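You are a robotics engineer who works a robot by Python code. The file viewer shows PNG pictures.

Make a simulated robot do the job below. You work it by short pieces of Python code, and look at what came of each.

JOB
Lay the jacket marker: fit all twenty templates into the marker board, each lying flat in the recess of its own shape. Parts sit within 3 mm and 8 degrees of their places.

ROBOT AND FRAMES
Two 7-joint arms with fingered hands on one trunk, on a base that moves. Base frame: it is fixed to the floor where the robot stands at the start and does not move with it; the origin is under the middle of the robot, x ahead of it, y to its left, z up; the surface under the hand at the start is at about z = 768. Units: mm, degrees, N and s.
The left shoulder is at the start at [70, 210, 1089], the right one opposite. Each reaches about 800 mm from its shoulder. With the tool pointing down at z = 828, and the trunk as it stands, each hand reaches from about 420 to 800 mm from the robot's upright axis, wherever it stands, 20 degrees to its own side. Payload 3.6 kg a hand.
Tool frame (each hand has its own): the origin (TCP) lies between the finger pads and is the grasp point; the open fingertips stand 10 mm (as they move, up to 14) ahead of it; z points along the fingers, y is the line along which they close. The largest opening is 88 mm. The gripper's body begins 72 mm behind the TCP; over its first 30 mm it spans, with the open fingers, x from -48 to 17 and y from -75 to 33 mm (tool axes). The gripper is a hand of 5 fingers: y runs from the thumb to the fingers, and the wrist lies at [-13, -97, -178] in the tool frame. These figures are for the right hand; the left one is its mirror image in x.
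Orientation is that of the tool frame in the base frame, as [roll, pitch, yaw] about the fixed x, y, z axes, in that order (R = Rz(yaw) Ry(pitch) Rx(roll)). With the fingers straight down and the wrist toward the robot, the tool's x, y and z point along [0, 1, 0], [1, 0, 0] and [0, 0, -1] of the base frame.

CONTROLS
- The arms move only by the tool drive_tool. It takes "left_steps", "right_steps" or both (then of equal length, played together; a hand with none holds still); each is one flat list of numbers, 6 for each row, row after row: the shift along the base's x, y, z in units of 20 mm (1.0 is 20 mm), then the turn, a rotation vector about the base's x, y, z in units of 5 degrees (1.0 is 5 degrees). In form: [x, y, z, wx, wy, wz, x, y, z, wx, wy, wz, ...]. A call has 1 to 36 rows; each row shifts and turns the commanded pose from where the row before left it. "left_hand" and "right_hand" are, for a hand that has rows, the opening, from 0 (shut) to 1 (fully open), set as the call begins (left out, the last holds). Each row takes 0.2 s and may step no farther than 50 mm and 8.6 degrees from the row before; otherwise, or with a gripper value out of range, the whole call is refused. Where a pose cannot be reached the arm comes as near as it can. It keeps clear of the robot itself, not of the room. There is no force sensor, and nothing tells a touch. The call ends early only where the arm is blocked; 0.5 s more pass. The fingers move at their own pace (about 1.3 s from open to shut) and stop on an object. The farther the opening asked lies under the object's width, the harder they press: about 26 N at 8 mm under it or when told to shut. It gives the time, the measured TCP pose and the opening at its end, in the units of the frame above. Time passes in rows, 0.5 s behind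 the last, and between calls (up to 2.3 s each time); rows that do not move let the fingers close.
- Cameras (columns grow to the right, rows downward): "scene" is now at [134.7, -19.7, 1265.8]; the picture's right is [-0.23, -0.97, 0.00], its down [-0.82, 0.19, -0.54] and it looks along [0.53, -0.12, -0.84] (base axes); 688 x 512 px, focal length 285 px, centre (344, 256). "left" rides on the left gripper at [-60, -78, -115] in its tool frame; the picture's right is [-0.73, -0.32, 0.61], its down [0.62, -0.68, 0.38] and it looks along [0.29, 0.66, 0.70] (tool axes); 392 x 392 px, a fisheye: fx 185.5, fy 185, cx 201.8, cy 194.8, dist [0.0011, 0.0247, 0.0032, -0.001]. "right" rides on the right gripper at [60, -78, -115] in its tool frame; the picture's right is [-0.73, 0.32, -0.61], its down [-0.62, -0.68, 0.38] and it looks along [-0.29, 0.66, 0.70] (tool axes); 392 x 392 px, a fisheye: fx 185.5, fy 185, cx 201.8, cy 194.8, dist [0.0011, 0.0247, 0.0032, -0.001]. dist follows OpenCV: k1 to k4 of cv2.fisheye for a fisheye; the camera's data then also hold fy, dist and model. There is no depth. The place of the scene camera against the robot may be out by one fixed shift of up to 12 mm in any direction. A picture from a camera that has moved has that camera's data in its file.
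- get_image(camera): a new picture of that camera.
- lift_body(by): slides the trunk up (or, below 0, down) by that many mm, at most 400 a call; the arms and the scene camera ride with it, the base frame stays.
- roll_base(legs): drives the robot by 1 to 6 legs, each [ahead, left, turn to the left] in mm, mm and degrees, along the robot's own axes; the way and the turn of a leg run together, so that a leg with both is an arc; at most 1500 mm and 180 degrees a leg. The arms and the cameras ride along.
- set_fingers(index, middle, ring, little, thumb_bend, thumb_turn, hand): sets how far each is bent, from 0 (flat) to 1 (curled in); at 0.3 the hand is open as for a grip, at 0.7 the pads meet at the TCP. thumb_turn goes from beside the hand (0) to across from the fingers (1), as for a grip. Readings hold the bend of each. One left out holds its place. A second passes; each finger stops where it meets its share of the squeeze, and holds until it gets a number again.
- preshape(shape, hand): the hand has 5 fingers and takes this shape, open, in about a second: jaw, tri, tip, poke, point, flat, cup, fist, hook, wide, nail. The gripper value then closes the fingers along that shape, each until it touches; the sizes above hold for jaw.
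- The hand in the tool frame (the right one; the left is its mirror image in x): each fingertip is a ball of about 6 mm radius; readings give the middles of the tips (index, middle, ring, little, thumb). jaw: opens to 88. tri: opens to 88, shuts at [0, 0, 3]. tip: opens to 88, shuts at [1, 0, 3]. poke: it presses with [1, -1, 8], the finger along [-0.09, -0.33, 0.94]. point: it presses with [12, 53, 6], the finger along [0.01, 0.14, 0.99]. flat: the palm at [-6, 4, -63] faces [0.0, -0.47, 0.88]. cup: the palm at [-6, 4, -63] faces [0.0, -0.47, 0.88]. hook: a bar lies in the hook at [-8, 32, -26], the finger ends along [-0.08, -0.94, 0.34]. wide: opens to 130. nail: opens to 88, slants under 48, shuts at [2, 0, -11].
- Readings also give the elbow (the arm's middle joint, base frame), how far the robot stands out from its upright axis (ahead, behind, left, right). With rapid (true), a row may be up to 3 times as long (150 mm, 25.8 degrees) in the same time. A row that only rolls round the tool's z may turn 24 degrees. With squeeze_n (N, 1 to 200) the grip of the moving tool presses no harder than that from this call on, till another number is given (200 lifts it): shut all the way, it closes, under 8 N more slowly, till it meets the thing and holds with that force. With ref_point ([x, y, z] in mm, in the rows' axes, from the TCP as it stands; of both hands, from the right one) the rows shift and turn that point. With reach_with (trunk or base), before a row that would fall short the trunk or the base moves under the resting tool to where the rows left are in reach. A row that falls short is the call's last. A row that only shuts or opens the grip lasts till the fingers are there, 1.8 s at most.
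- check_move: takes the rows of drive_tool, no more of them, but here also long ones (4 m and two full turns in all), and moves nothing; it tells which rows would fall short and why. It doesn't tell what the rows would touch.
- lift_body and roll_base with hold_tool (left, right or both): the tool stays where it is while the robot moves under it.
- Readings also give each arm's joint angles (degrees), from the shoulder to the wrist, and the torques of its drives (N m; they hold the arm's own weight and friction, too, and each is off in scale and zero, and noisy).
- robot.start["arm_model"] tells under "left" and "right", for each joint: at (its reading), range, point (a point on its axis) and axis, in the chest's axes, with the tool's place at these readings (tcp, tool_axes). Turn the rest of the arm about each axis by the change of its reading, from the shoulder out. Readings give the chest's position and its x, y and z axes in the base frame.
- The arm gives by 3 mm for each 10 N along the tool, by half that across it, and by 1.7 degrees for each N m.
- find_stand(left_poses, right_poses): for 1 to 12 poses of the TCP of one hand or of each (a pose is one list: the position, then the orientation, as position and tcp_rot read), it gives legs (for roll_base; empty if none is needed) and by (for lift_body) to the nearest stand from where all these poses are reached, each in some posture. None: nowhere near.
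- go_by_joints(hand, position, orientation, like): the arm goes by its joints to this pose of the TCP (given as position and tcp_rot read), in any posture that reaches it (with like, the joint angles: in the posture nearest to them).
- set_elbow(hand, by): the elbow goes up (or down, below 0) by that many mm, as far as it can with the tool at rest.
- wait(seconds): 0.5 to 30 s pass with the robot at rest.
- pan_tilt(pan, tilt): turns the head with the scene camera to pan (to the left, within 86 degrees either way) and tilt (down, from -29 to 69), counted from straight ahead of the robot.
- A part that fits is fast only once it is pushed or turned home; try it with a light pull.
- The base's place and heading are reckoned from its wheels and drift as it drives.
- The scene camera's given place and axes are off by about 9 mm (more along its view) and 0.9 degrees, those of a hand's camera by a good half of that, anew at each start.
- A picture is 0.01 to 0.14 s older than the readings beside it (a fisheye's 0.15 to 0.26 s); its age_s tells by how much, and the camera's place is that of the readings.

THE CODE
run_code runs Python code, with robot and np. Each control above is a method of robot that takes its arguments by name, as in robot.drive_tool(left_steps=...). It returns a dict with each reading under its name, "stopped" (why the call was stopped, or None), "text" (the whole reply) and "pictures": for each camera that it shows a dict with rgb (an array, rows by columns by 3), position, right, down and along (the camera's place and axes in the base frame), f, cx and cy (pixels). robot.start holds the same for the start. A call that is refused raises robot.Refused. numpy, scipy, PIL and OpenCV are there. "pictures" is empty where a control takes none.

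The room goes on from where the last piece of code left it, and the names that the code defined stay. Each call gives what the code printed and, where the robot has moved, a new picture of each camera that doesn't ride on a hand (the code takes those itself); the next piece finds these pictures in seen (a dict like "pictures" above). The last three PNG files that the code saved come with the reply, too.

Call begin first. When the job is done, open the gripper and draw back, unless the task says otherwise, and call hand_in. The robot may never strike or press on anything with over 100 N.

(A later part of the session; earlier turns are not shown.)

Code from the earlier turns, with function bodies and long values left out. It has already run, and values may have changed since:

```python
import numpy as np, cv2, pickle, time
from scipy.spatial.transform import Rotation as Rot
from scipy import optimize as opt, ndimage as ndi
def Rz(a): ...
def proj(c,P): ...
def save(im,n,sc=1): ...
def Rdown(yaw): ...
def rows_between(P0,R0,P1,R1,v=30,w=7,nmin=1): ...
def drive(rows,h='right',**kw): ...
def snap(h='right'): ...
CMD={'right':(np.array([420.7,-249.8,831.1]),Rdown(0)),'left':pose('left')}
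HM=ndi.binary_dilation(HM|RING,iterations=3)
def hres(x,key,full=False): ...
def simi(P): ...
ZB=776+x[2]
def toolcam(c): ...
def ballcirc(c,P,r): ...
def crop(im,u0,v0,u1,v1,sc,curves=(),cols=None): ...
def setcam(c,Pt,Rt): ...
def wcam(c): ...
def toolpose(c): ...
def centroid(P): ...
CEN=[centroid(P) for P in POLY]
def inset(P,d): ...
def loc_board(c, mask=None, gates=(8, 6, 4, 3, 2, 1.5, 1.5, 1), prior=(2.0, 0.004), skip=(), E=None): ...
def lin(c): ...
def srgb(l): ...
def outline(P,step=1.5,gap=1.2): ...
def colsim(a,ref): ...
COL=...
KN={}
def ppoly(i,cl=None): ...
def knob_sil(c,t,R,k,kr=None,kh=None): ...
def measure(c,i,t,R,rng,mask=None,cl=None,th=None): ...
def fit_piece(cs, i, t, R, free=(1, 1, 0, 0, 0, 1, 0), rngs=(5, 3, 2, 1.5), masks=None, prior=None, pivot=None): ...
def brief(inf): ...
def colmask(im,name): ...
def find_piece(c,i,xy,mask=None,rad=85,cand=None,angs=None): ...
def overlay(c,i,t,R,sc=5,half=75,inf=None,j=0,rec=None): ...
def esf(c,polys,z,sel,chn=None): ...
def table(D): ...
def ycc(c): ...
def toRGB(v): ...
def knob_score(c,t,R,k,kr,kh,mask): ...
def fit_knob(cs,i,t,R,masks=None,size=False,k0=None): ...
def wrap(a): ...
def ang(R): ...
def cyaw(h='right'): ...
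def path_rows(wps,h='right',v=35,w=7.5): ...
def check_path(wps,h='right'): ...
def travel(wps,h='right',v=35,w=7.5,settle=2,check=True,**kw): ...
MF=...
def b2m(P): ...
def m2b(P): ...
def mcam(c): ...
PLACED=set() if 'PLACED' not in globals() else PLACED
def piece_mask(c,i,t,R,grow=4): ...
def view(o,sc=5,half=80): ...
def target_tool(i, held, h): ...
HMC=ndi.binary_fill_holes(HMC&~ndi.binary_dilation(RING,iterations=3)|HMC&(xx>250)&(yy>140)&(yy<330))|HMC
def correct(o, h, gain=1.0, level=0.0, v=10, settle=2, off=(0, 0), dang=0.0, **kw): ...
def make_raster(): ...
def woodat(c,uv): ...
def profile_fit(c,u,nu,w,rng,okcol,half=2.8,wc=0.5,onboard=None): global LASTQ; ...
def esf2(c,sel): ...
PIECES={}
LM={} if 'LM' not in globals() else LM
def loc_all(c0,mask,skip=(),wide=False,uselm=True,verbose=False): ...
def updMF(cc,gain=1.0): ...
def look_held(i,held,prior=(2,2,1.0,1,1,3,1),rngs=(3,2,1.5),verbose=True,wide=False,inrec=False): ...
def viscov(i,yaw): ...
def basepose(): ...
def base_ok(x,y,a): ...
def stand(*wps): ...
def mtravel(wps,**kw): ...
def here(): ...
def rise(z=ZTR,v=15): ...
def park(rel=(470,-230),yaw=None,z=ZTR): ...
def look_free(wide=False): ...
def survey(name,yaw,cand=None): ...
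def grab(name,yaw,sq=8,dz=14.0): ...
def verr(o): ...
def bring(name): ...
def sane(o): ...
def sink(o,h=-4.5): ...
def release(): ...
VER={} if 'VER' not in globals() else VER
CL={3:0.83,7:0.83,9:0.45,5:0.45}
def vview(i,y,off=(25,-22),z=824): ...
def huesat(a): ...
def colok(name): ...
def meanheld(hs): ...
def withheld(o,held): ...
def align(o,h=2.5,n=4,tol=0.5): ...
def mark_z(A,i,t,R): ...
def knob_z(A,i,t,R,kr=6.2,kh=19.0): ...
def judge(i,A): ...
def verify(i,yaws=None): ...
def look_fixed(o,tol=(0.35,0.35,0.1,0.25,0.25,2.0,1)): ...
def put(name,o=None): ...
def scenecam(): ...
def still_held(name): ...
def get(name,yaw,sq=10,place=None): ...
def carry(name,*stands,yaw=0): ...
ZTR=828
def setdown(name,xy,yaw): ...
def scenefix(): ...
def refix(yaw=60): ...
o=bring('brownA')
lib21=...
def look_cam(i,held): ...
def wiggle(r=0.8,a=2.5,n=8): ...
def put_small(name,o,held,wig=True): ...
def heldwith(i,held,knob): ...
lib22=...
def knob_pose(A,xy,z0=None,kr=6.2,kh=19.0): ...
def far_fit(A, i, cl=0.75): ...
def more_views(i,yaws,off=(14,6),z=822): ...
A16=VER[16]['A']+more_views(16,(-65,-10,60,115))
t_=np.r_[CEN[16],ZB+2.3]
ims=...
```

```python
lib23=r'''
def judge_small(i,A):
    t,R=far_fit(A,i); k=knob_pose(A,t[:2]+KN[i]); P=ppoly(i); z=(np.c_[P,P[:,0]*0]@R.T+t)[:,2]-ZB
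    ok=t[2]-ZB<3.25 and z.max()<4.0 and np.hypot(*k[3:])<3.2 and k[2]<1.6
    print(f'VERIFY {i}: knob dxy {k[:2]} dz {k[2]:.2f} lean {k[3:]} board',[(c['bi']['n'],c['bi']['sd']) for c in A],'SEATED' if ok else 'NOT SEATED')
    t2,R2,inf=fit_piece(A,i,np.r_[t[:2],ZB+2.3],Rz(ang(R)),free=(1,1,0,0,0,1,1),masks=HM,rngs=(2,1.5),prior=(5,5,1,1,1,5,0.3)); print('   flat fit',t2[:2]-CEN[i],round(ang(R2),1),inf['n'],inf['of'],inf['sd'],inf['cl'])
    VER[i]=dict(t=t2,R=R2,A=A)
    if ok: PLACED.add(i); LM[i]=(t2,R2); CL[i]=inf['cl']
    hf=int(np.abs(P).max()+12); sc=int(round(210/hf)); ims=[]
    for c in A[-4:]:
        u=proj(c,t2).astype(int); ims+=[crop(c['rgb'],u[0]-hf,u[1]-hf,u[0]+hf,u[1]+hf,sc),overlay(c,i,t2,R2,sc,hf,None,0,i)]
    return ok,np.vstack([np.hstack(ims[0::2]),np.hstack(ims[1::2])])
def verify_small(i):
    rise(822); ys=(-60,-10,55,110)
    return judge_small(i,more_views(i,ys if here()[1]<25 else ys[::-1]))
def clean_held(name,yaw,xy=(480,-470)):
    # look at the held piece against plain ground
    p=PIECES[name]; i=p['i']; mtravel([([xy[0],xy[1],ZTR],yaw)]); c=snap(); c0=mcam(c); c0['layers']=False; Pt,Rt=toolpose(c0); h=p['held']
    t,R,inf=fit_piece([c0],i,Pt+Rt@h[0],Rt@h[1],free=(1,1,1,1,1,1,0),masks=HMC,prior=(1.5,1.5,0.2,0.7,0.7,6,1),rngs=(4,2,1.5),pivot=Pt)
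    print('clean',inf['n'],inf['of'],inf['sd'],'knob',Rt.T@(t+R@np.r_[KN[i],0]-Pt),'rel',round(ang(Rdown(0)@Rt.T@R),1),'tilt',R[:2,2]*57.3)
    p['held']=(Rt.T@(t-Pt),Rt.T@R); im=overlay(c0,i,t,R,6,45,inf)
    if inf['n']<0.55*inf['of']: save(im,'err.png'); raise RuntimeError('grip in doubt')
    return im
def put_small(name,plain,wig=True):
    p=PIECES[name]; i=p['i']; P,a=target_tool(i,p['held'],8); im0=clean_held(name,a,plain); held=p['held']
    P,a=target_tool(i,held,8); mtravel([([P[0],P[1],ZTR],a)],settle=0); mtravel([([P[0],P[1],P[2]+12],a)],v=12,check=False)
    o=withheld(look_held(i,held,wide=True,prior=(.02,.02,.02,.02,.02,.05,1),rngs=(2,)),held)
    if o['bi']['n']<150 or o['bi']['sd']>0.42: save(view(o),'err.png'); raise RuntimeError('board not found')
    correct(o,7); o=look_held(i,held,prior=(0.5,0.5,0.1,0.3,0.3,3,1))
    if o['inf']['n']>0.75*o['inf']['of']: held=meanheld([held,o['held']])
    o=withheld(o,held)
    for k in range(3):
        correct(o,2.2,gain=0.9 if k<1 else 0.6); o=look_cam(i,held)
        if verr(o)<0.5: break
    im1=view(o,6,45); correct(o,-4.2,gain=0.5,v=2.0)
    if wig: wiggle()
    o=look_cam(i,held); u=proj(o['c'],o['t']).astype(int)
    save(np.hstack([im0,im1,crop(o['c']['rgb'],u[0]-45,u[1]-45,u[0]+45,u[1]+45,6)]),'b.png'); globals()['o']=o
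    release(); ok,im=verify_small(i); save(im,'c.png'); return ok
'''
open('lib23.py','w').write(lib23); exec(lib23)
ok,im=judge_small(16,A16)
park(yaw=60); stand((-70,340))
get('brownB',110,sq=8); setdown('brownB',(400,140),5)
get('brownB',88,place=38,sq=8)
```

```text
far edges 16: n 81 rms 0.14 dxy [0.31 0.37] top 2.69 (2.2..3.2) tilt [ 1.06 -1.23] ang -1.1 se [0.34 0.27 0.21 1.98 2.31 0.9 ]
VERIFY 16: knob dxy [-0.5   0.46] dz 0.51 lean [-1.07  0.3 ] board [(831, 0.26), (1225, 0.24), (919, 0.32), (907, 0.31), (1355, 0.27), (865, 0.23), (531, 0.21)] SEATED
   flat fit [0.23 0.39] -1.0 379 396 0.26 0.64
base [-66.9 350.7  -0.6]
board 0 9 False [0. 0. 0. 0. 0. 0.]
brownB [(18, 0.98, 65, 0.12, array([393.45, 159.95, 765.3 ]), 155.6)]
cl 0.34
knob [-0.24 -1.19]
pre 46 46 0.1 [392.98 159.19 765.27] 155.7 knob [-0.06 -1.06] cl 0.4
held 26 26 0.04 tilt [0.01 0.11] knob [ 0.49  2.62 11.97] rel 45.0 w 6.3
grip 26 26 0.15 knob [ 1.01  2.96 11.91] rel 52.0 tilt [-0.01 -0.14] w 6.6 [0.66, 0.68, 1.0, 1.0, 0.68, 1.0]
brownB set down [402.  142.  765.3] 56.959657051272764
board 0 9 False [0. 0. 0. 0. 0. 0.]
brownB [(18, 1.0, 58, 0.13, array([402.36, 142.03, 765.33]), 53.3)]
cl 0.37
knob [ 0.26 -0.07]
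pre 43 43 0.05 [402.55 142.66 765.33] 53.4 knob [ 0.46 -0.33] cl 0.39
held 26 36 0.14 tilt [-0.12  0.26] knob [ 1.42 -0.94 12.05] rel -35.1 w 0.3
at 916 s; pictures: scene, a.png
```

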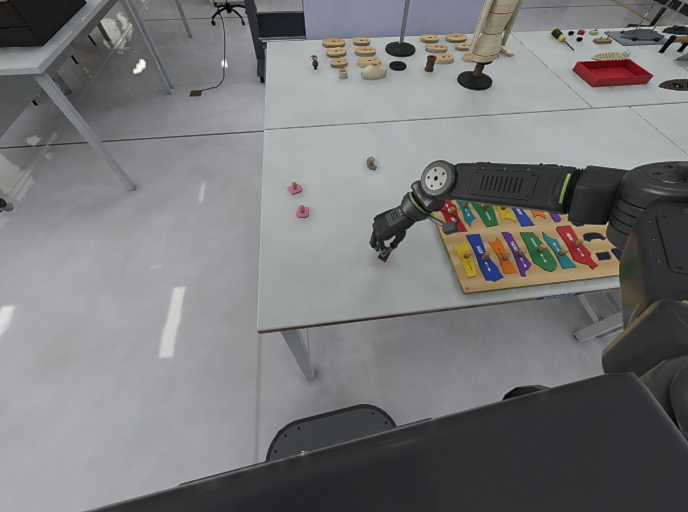

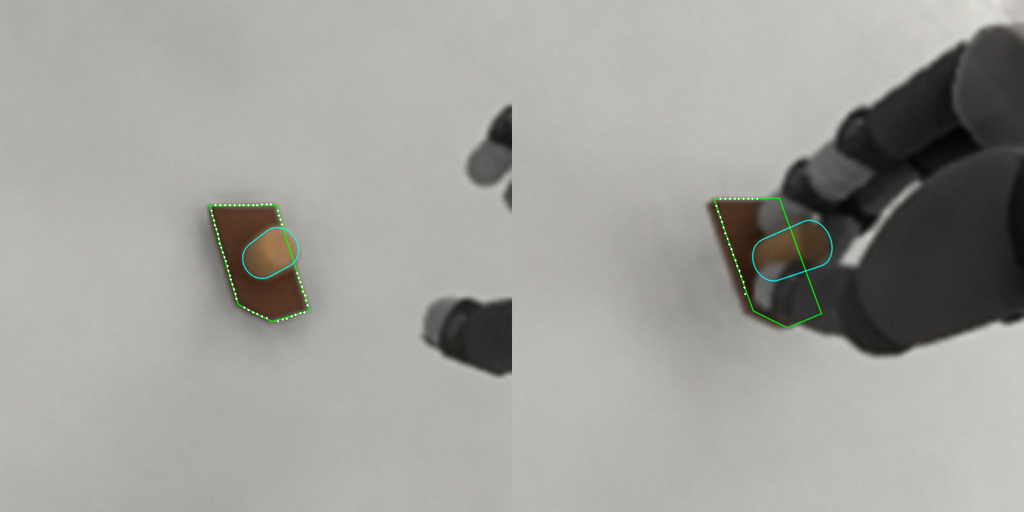

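```python
still_held('brownB')
carry('brownB',(-70,-100),(-160,-190,0),yaw=35)
put_small('brownB',(330,-545))
```

```text
grip 26 36 0.13 knob [ 1.43 -0.95 12.05] rel -35.1 tilt [-0.17  0.36] w 0.3 [0.64, 0.7, 1.0, 1.0, 0.67, 1.0]
grip 25 36 0.1 knob [ 1.47 -1.13 12.05] rel -30.5 tilt [0.48 0.45] w 1.5 [0.66, 0.7, 1.0, 1.0, 0.67, 1.0]
base [-166.8 -195.    -0.9]
grip 34 36 0.19 knob [ 1.05 -1.35 12.07] rel -31.9 tilt [0.59 0.48] w 0.9 [0.66, 0.7, 1.0, 1.0, 0.67, 1.0]
clean 21 35 0.06 knob [ 0.5  -1.15 12.07] rel -31.7 tilt [0.21 0.61]
t929.5 brd 568/0.27 tool-cmd [-0.67  0.83  1.66] | pc 12/35 0.39 dxy [ 0.7  -4.53] bot 22.07 ang 0.36 tilt [0.01 0.72] knob [ 0.5  -1.15 12.07] rel -31.7
t930.4 brd 656/0.27 tool-cmd [-1.05  0.67  0.7 ] | pc 19/36 0.22 dxy [-0.06  0.39] bot 6.24 ang 2.32 tilt [0.1  0.58] knob [ 0.87 -1.92 12.08] rel -29.4
t931.1 brd 649/0.26 tool-cmd [-0.56  1.33  0.  ] | pc 10/35 0.33 dxy [0.15 0.59] bot 1.45 ang -0.03 tilt [0.15 0.55] knob [ 0.5  -1.15 12.07] rel -31.7
t931.8 brd 651/0.25 tool-cmd [-0.51  1.47 -1.5 ] | pc 22/35 0.28 dxy [-0.01  0.19] bot 0.34 ang -0.05 tilt [0.14 0.56] knob [ 0.5  -1.15 12.07] rel -31.7
t935.4 brd 648/0.27 tool-cmd [-0.87  1.34  0.72] | pc 28/35 0.42 dxy [0.38 0.31] bot -1.87 ang -0.33 tilt [0.35 0.45] knob [ 0.5  -1.14 12.06] rel -31.7
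far edges 18: n 45 rms 0.18 dxy [0.36 0.5 ] top 3.30 (3.3..3.3) tilt [ 0.12 -0.  ] ang 0.8 se [0.33 0.4  0.3  2.31 2.55 1.2 ]
VERIFY 18: knob dxy [-0.21 -0.  ] dz 1.28 lean [-1.8  -2.59] board [(526, 0.23), (442, 0.32), (842, 0.29), (1140, 0.28)] NOT SEATED
   flat fit [ 0.13 -0.05] 0.5 201 229 0.28 0.25
at 950 s; pictures: scene, b.png, c.png
```

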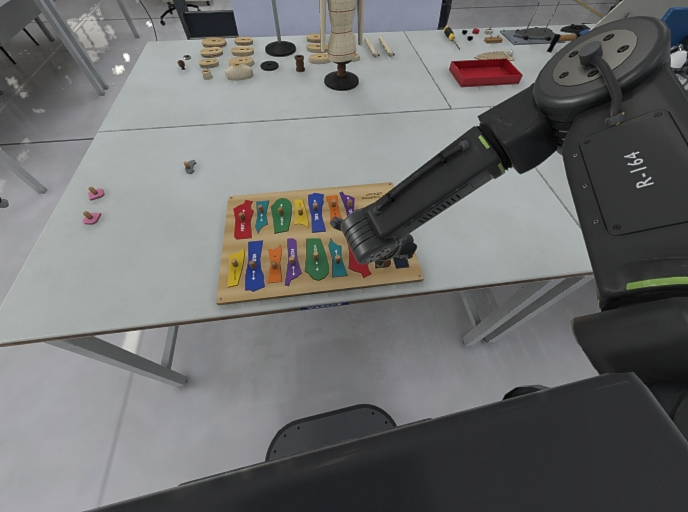

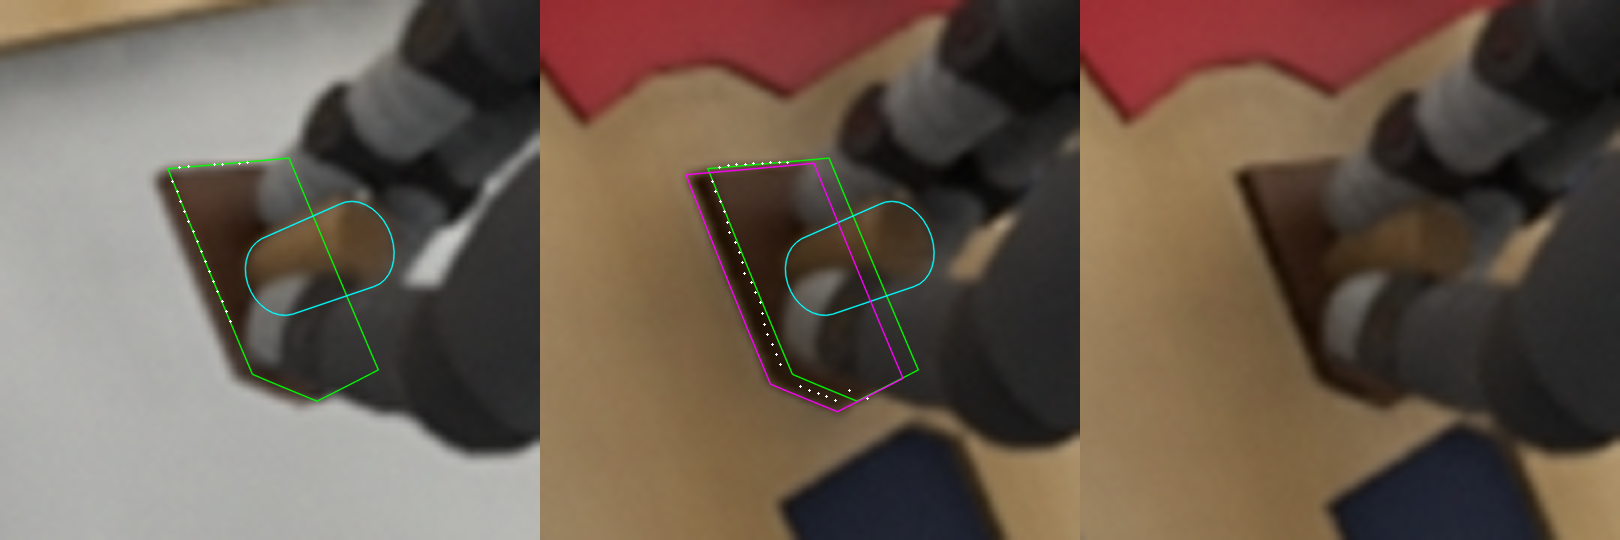

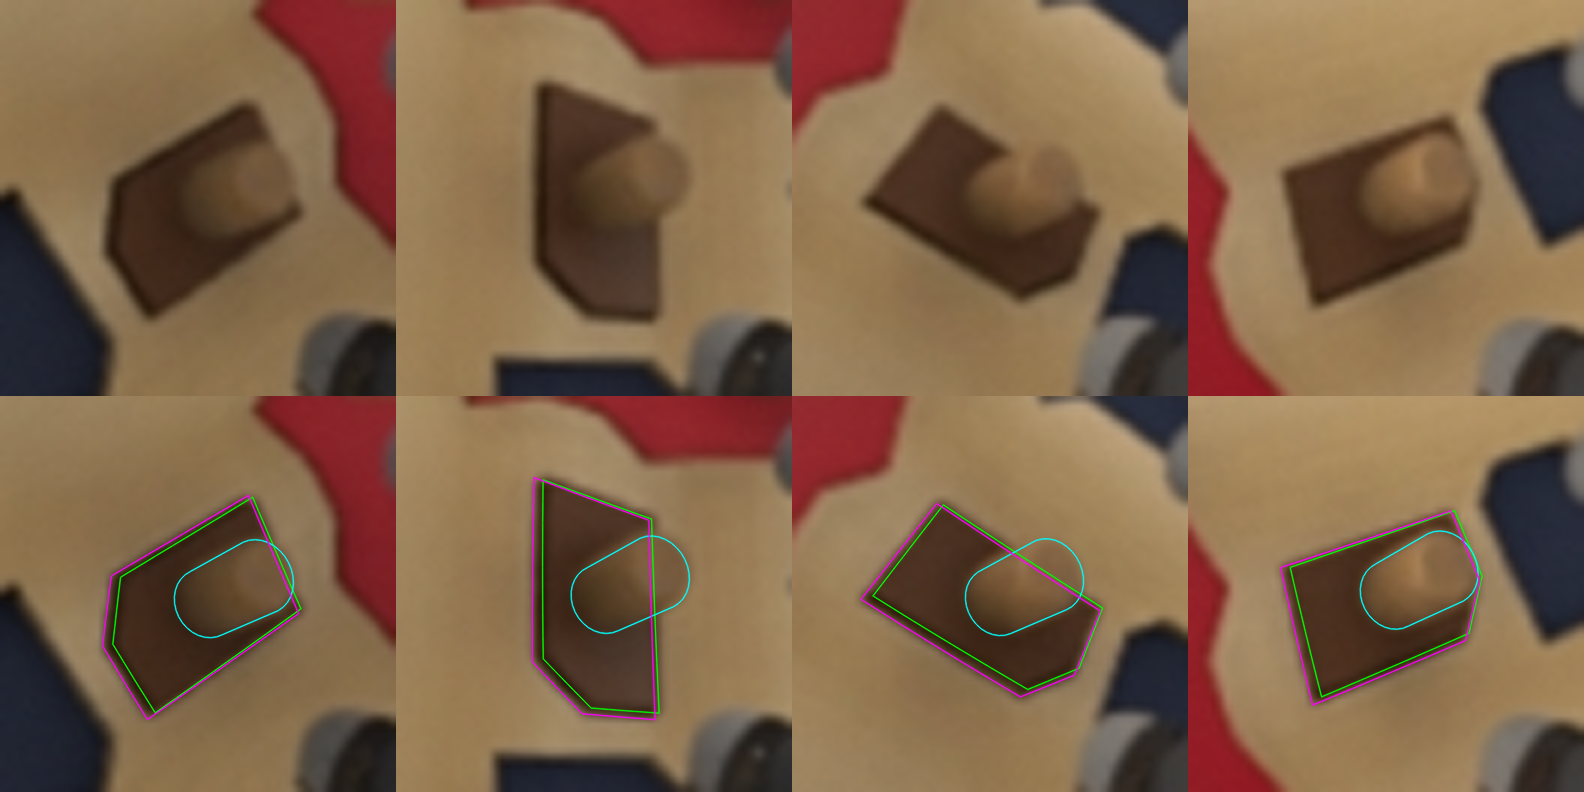

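```python
A18=VER[18]['A']+more_views(18,(-35,20,80,125),off=(10,18))
def reloc(A,i):
    out=[]
    for c in A:
        cc,bi=loc_all(c,HM,skip=[i],uselm=False); print(bi['n'],bi['sd'],bi['x'])
        cc['inrec']=True; cc['bi']=bi
        if bi['n']>250: out.append(cc)
    return out
far_fit(A18,18); print(knob_pose(A18,CEN[18]+KN[18]))
B18=reloc(A18,18); far_fit(B18,18); print(knob_pose(B18,CEN[18]+KN[18]))
far_fit(A18,13); print('marks 13',mark_z(A18,13,*LM[13])[0]-ZB)
t_=np.r_[CEN[18],ZB+2.4]; ims=[]
for c in A18[4:]:
    u=proj(c,t_).astype(int); ims+=[crop(c['rgb'],u[0]-30,u[1]-30,u[0]+30,u[1]+30,7),overlay(c,18,t_,np.eye(3),7,30,None,0,18)]
save(np.vstack([np.hstack(ims[0::2]),np.hstack(ims[1::2])]),'a.png')
```

```text
far edges 18: n 90 rms 0.16 dxy [0.63 0.43] top 3.03 (2.8..3.2) tilt [0.85 0.1 ] ang 0.1 se [0.23 0.33 0.23 1.71 1.86 0.94]
[ 0.22  0.5   1.04 -1.42 -3.52]
342 0.09 [ 0.06 -0.02  0.1  -0.    0.02  0.03]
169 0.1 [-0.05  0.08 -0.35 -0.05 -0.06  0.04]
178 0.14 [ 0.05 -0.14 -0.28 -0.02 -0.02  0.04]
306 0.16 [ 0.03 -0.01  0.22  0.03  0.03 -0.01]
256 0.17 [-0.22  0.   -0.13 -0.04 -0.02  0.05]
83 0.17 [ 0.03  0.01 -0.08 -0.01  0.    0.03]
242 0.11 [-0.05  0.03 -0.09 -0.01 -0.03  0.02]
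357 0.09 [ 0.08  0.06  0.06 -0.02  0.02  0.01]
far edges 18: n 23 rms 0.14 dxy [ 0.38 -0.25] top 2.95 (2.0..3.9) tilt [-0.07 -2.65] ang 0.2 se [0.4  0.57 0.33 2.79 2.75 1.39]
[ 0.19  0.42  1.14 -0.51 -2.4 ]
far edges 13: n 448 rms 0.18 dxy [-0.42 -0.63] top 2.47 (2.4..2.5) tilt [ 0.03 -0.01] ang 0.1 se [0.12 0.07 0.08 0.31 0.1  0.07]
marks 13 2.485357759245744
at 960 s; pictures: scene, a.png
```

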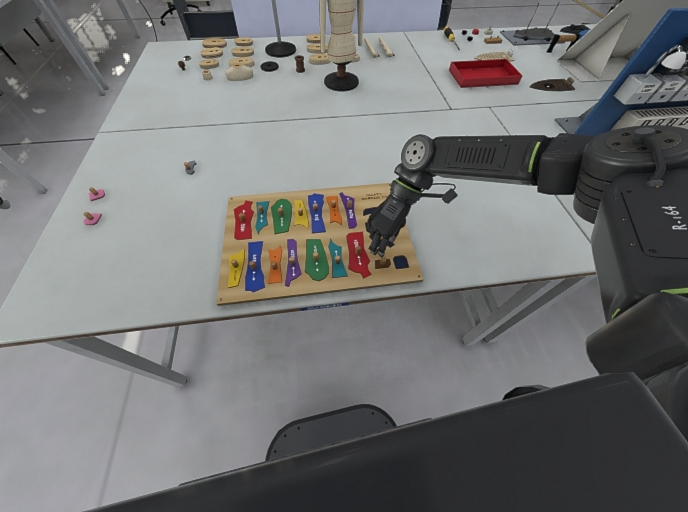

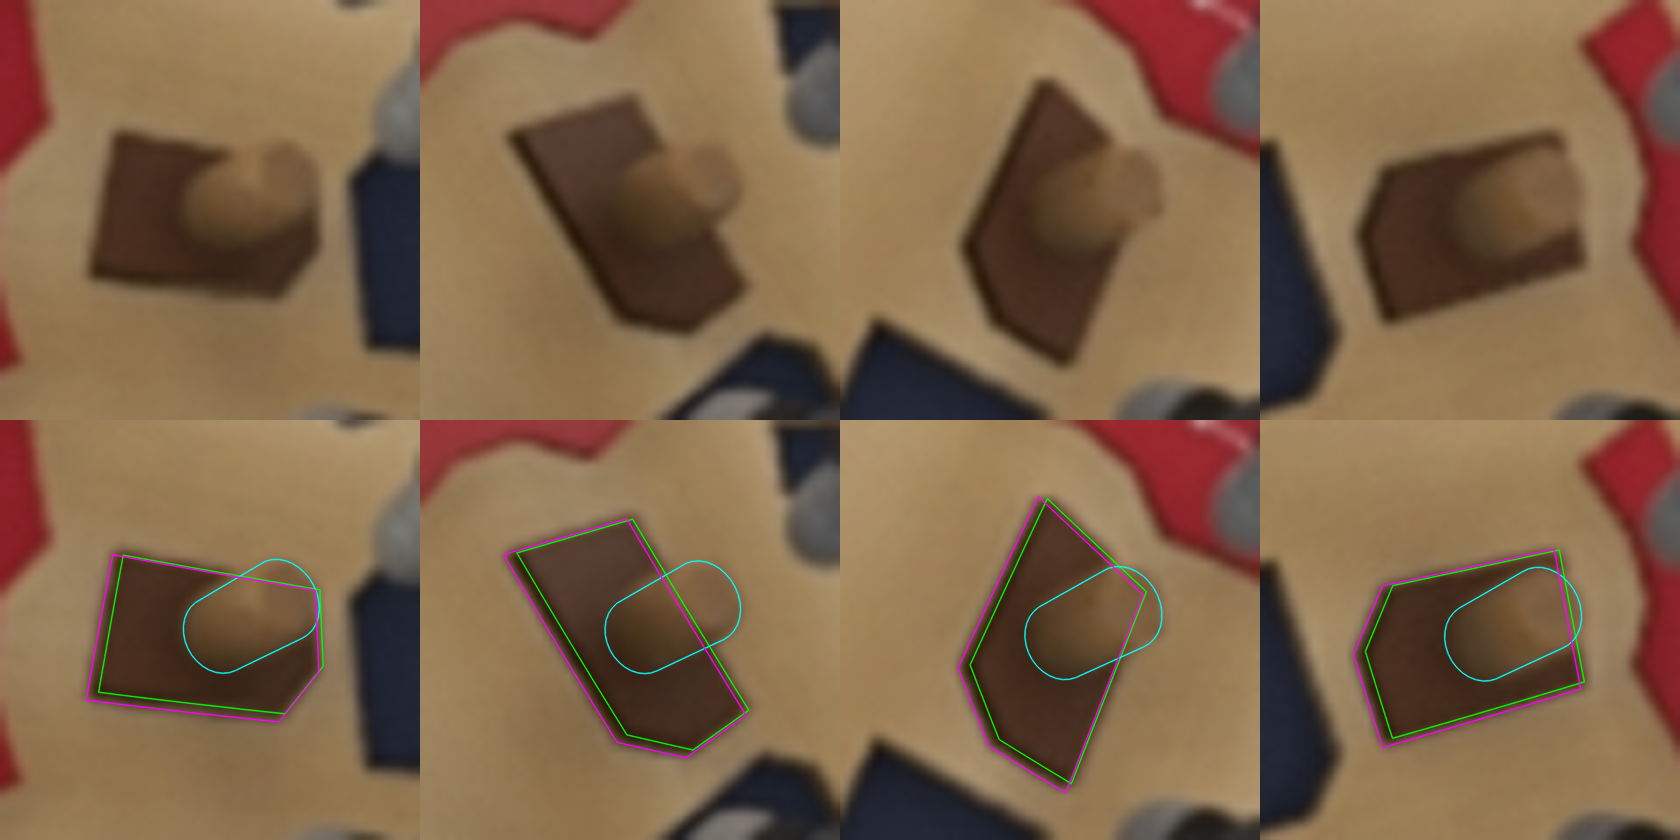

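```python
t2,R2,inf=fit_piece(A18,18,np.r_[CEN[18],ZB+2.3],np.eye(3),free=(1,1,0,0,0,1,1),masks=HM,rngs=(2,1.5),prior=(5,5,1,1,1,5,0.3)); print(t2[:2]-CEN[18],ang(R2),inf['cl'])
PLACED.add(18); LM[18]=(t2,R2); CL[18]=inf['cl']; VER[18]['A']=A18
park(yaw=60); stand((-60,-60),(150,0,22))
get('gray',102,place=14,sq=8)
```

```text
[0.22 0.08] 0.24769767889106298 0.3
base [143.9  -2.6  21.6]
board 0 9 False [0. 0. 0. 0. 0. 0.]
gray [(17, 0.67, 86, 0.14, array([751.88,  66.98, 765.36]), 88.7)]
cl 0.28
knob [3.92 7.62]
Traceback (most recent call last):
  File "code78", line 5, in <module>
    get('gray',102,place=14,sq=8)
    ~~~^^^^^^^^^^^^^^^^^^^^^^^^^^
RuntimeError: unsure match
at 971 s; pictures: scene, a.png
```

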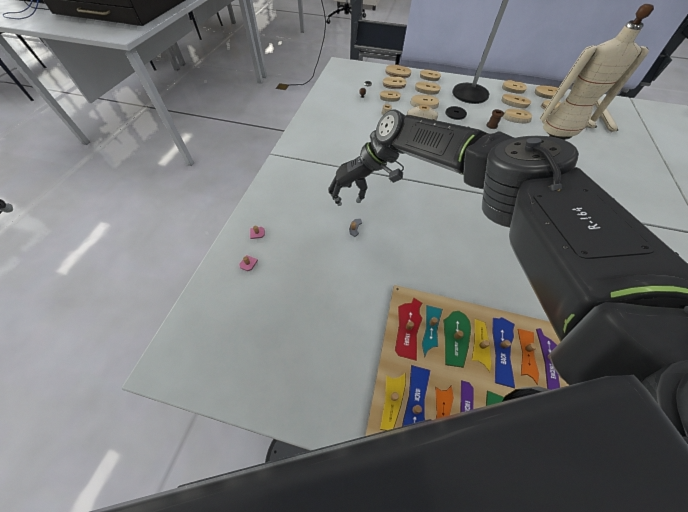

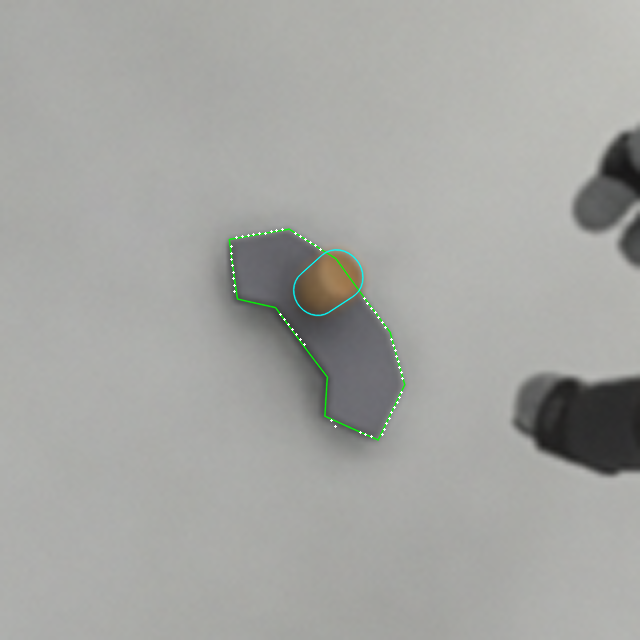

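```python
src=open('lib15.py').read().replace("(a<7)&(b>0.45)&(b<1.35)&((a2>7)|(b2>b*1.2)|(b2<b*0.7))","(a<7)&(b>0.36)&(b<1.35)&((a2>a+2)|(b2>b*1.12)|(b2<b*0.7))")
open('lib15.py','w').write(src); exec(src)
p=PIECES['gray']; c=p['c']; u=proj(c,p['t']+[12,0,0]).astype(int); print(c['rgb'][u[1]-2:u[1]+3,u[0]-2:u[0]+3].mean((0,1)))
COL['gray']=(108,105,116)
t_,R_,inf=fit_piece([c],17,p['t'],Rz(p['a']),masks=HM); print(inf['n'],inf['of'],inf['sd'])
ys=range(-45,136,15); print(list(ys)); print(np.array([viscov(17,y) for y in ys]).T)
```

```text
[105.44 105.28 111.04]
62 76 0.16
[-45, -30, -15, 0, 15, 30, 45, 60, 75, 90, 105, 120, 135]
[[1.56 1.64 0.77 0.76 0.77 0.74 0.72 0.72 0.67 0.63 0.68 0.79 0.88]
 [0.33 0.33 0.37 0.48 0.57 0.64 0.71 0.7  0.67 0.66 0.57 0.52 0.51]]
at 971 s; pictures: none, as the robot has not moved
```

```python
COL['gray']=(106,105,113)
kw=p['t']+Rz(p['a'])@np.r_[KN[17],0]
for yy_ in (120,115,110,102):
    if check_path([(m2b([kw[0],kw[1],815]),yy_-MF['a']),(m2b([kw[0],kw[1],778]),yy_-MF['a'])]).startswith('every'): break
print(yy_); save(grab('gray',yy_,sq=8),'a.png')
carry('gray',(-110,-200,0),yaw=20)
```

```text
120
pre 55 60 0.12 [751.59  67.48 765.33] 88.6 knob [3.71 7.44] cl 0.36
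held 40 50 0.28 tilt [-1.34  0.07] knob [-2.03  0.03 11.55] rel -27.7 w 4.3
grip 51 52 0.2 knob [-2.56 -1.33 11.45] rel -31.7 tilt [-0.2   1.99] w 1.7 [0.7, 0.7, 1.0, 1.0, 0.65, 1.0]
base [-117.2 -206.4   -0.4]
grip 52 54 0.2 knob [-2.4  -1.47 11.48] rel -32.4 tilt [0.81 1.6 ] w 1.8 [0.69, 0.7, 1.0, 1.0, 0.65, 1.0]
at 986 s; pictures: scene, a.png
```

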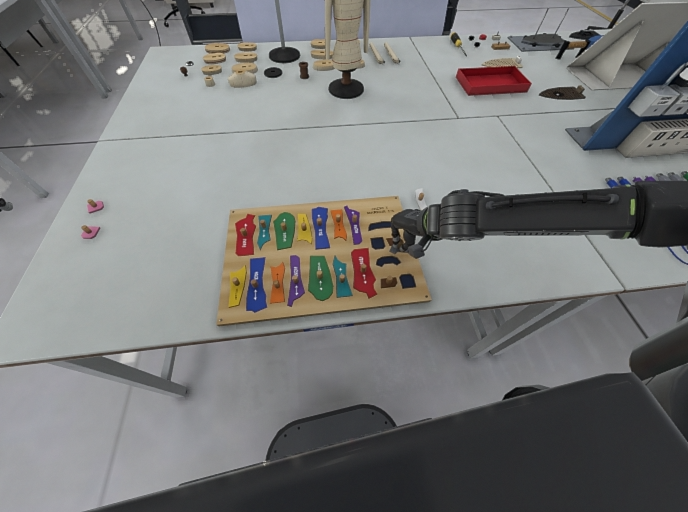

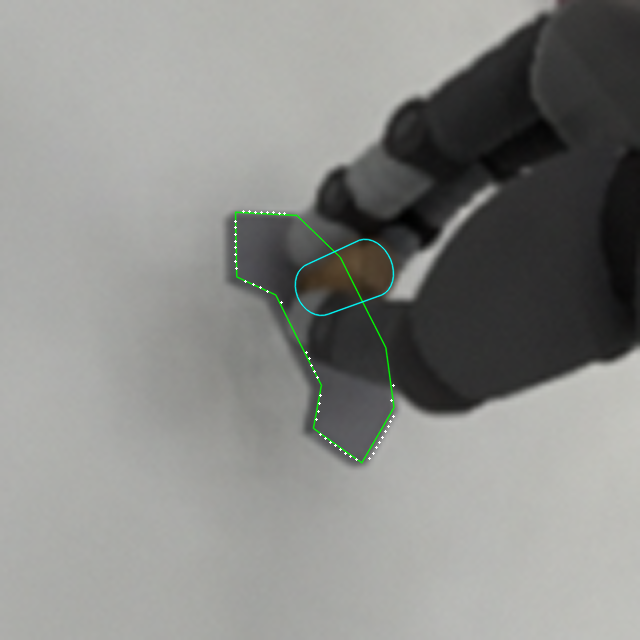

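```python
def put_mid(name):
    global o
    o=bring(name); im1=view(o,5,55); o=align(o); im2=view(o,5,55); o=sink(o,-4.2); wiggle(0.6,1.5)
    o=look_held(o['i'],o['held'],prior=(1.5,1.5,1.0,2,2,3,1),inrec=True); save(np.hstack([im1,im2,view(o,5,55)]),'b.png')
    release(); ok,im=verify_small(o['i']); save(im,'c.png'); return ok
put_mid('gray')
```

```text
place at [ 348.52 -408.22  797.32] 32.39393058803627
t987.8 brd 979/0.31 tool-cmd [-0.14  0.72  0.69] | pc 51/53 0.25 dxy [ 2.41 -0.04] bot 40.67 ang -1.08 tilt [0.03 2.01] knob [-2.2  -1.2  11.43] rel -33.0
t988.9 brd 993/0.26 tool-cmd [-0.6   1.41 -0.04] | pc 45/54 0.21 dxy [-0.74  2.35] bot 8.15 ang -0.04 tilt [0.06 1.99] knob [-2.34 -1.62 11.38] rel -33.4
t989.5 brd 1003/0.26 tool-cmd [ 0.02  1.99 -0.66] | pc 44/54 0.19 dxy [0.05 0.54] bot 6.85 ang -0.32 tilt [0.06 2.27] knob [-2.32 -1.59 11.33] rel -33.8
t990.2 brd 1005/0.27 tool-cmd [-0.41  1.64  0.21] | pc 48/54 0.31 dxy [ 0.26 -0.14] bot 3.56 ang -0.65 tilt [0.07 2.24] knob [-2.41 -1.37 11.3 ] rel -34.1
t991.1 brd 996/0.26 tool-cmd [-0.21  1.49  0.16] | pc 43/53 0.26 dxy [0.33 0.21] bot 2.46 ang -0.13 tilt [0.08 2.31] knob [-2.5  -1.29 11.28] rel -34.0
vertex error 0.39
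t992.3 brd 995/0.26 tool-cmd [-0.06  0.23  1.08] | pc 48/52 0.19 dxy [ 0.04 -0.23] bot -1.96 ang -0.79 tilt [0.4  1.44] knob [-2.18 -1.44 10.08] rel -34.7
t994.8 brd 996/0.26 tool-cmd [-0.3   0.17  0.82] | pc 48/52 0.15 dxy [-0.16 -0.19] bot -1.47 ang -0.84 tilt [0.95 0.99] knob [-1.83 -1.39  9.47] rel -34.9
far edges 17: n 93 rms 0.26 dxy [0.07 0.03] top 2.86 (2.1..3.5) tilt [-1.84  1.16] ang -0.5 se [0.22 0.24 0.17 0.64 1.93 0.41]
VERIFY 17: knob dxy [-0.04 -0.99] dz 0.36 lean [-0.78 -1.17] board [(657, 0.26), (733, 0.31), (1314, 0.34), (1075, 0.31)] SEATED
   flat fit [ 0.49 -0.68] -1.9 268 283 0.25 0.79
at 1010 s; pictures: scene, b.png, c.png
```

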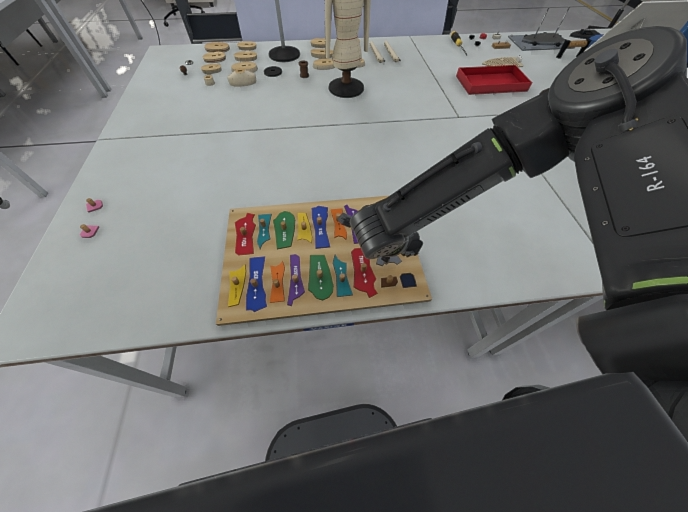

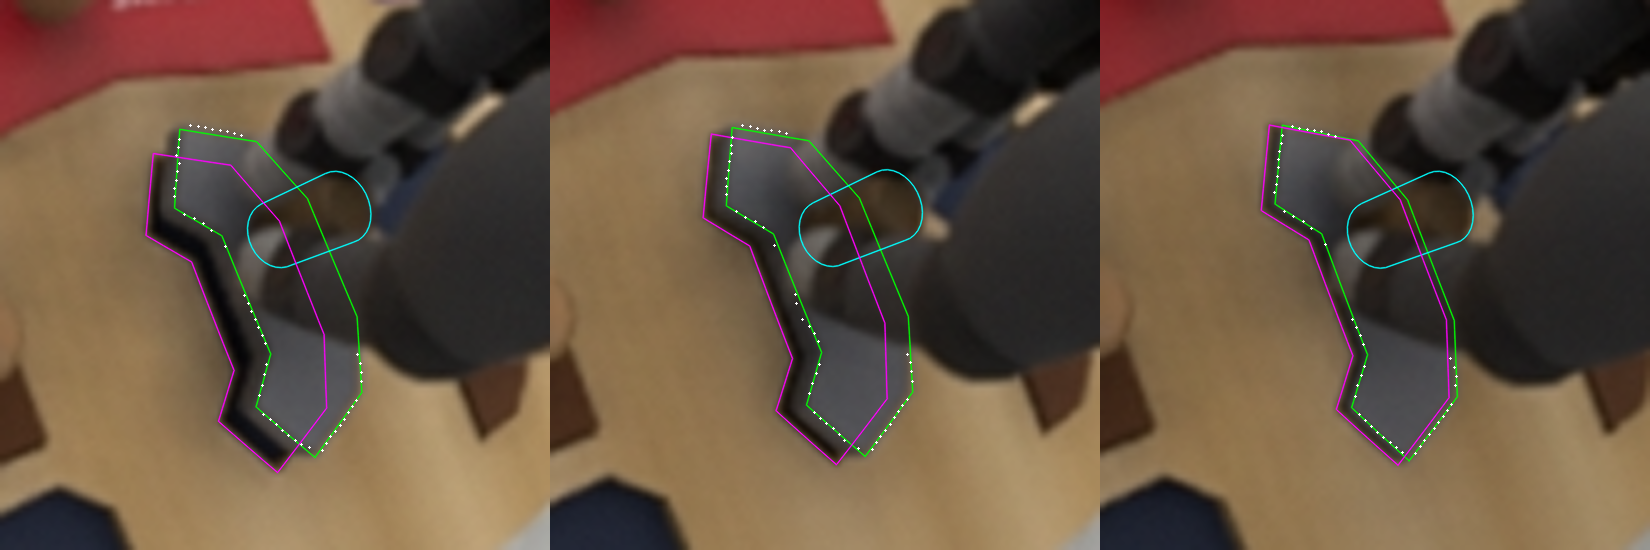

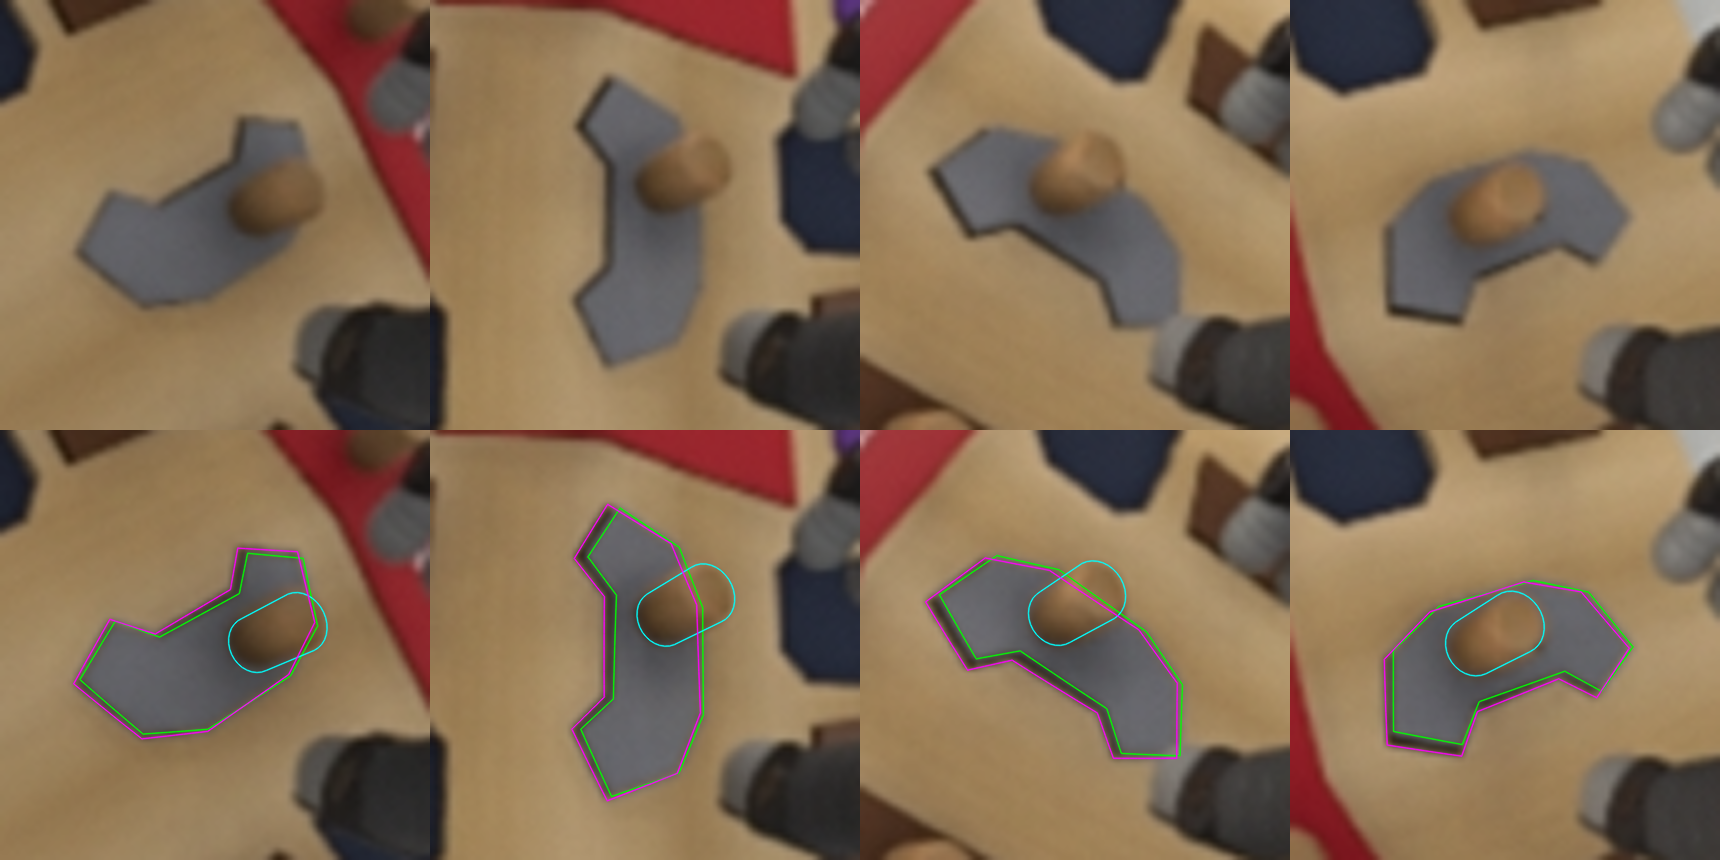

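```python
park(yaw=0); stand((-60,0),(-30,530)); stand((0,535))
p=PIECES['pinkB']; im1=survey('pinkB',-15); kw=p['t']
for yy_ in (-60,-50,-40,-30,-20,-10):
    if check_path([(m2b([kw[0]+5,kw[1],815]),yy_-MF['a']),(m2b([kw[0]+5,kw[1],778]),yy_-MF['a'])]).startswith('every'): break
print(yy_); save(np.hstack([im1,grab('pinkB',yy_,sq=8)]),'a.png',0.8)
carry('pinkB',(-70,0),(-160,-220,0),yaw=15)
```

```text
base [-29.6 538.4  -0.1]
base [  2.8 537.6  -0.1]
board 0 9 False [0. 0. 0. 0. 0. 0.]
pinkB [(19, 1.0, 78, 0.16, array([686.85, 320.26, 765.33]), -65.4)]
cl 0.15
knob [ 0.78 -0.11]
-50
pre 49 51 0.19 [684.24 319.61 765.35] -65.1 knob [ 1.14 -0.15] cl 0.14
held 34 40 0.22 tilt [0.83 0.16] knob [-1.93  2.22 11.86] rel -10.2 w 3.3
grip 33 37 0.13 knob [-2.14  1.8  11.82] rel -14.8 tilt [0.43 1.33] w 3.3 [0.69, 0.68, 1.0, 1.0, 0.68, 1.0]
base [-167.8 -217.    -0.6]
grip 31 40 0.19 knob [-2.17  1.63 11.77] rel -12.9 tilt [0.59 1.64] w 2.9 [0.69, 0.68, 1.0, 1.0, 0.68, 1.0]
at 1041 s; pictures: scene, a.png
```

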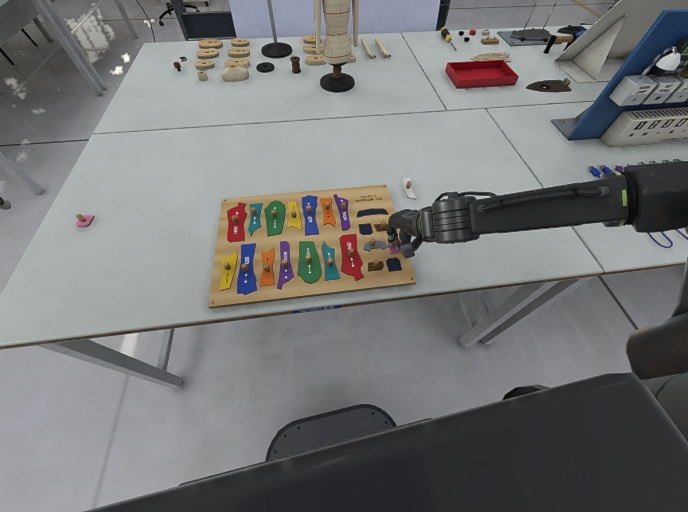

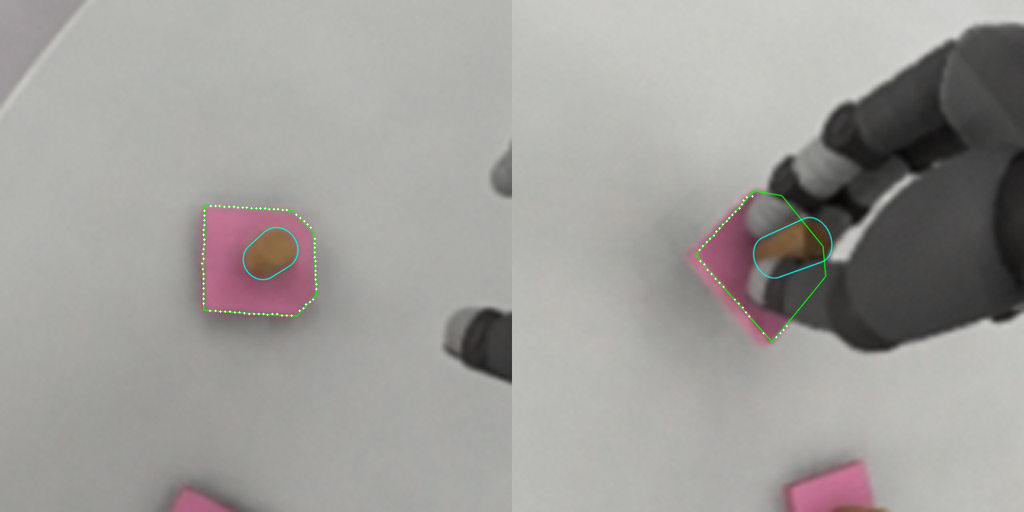

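```python
CL[19]=0.6
put_mid('pinkB')
```

```text
place at [ 280.84 -444.98  797.9 ] 14.755230085540427
t1042.8 brd 708/0.29 tool-cmd [-0.01 -0.12 -0.35] | pc 28/38 0.25 dxy [ 1.7  -1.85] bot 39.03 ang 1.91 tilt [0.26 1.52] knob [-2.5   1.74 11.82] rel -12.7
t1043.8 brd 633/0.28 tool-cmd [ 0.91  1.24 -1.13] | pc 26/40 0.14 dxy [-0.3   1.53] bot 7.04 ang -0.64 tilt [0.53 1.04] knob [-1.76  1.89 11.82] rel -13.4
t1044.7 brd 628/0.3 tool-cmd [ 0.1   0.56 -1.47] | pc 31/40 0.18 dxy [0.41 0.32] bot 7.02 ang 0.16 tilt [0.52 0.91] knob [-1.79  1.86 11.82] rel -13.1
t1045.4 brd 626/0.28 tool-cmd [ 0.12 -0.09 -0.53] | pc 35/40 0.24 dxy [-0.38 -0.39] bot 3.51 ang 0.31 tilt [0.48 0.92] knob [-1.75  2.09 11.81] rel -12.9
t1046.1 brd 600/0.28 tool-cmd [-0.53  0.68 -1.02] | pc 35/40 0.22 dxy [-0.27  0.2 ] bot 1.73 ang 0.67 tilt [0.52 0.92] knob [-1.65  2.2  11.81] rel -12.6
vertex error 0.58
t1047.2 brd 740/0.28 tool-cmd [ 0.27  0.05 -0.28] | pc 39/40 0.19 dxy [-0.13  0.09] bot -2.49 ang 0.22 tilt [1.44 0.13] knob [-1.6   1.88 10.91] rel -12.5
t1049.7 brd 734/0.28 tool-cmd [ 0.21  0.23 -0.48] | pc 36/40 0.2 dxy [-0.13  0.12] bot -2.10 ang 0.33 tilt [ 2.59 -0.06] knob [-1.89  1.76 10.34] rel -12.2
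far edges 19: n 67 rms 0.32 dxy [-0.72 -0.88] top 3.13 (2.2..4.0) tilt [-0.89 -2.55] ang 0.7 se [0.49 0.3  0.27 2.26 1.64 0.77]
VERIFY 19: knob dxy [-0.05  0.25] dz 0.24 lean [-1.38 -0.63] board [(717, 0.36), (815, 0.28), (387, 0.31), (280, 0.25)] NOT SEATED
   flat fit [-0.32 -0.47] -0.3 225 253 0.25 0.64
at 1065 s; pictures: scene, b.png, c.png
```

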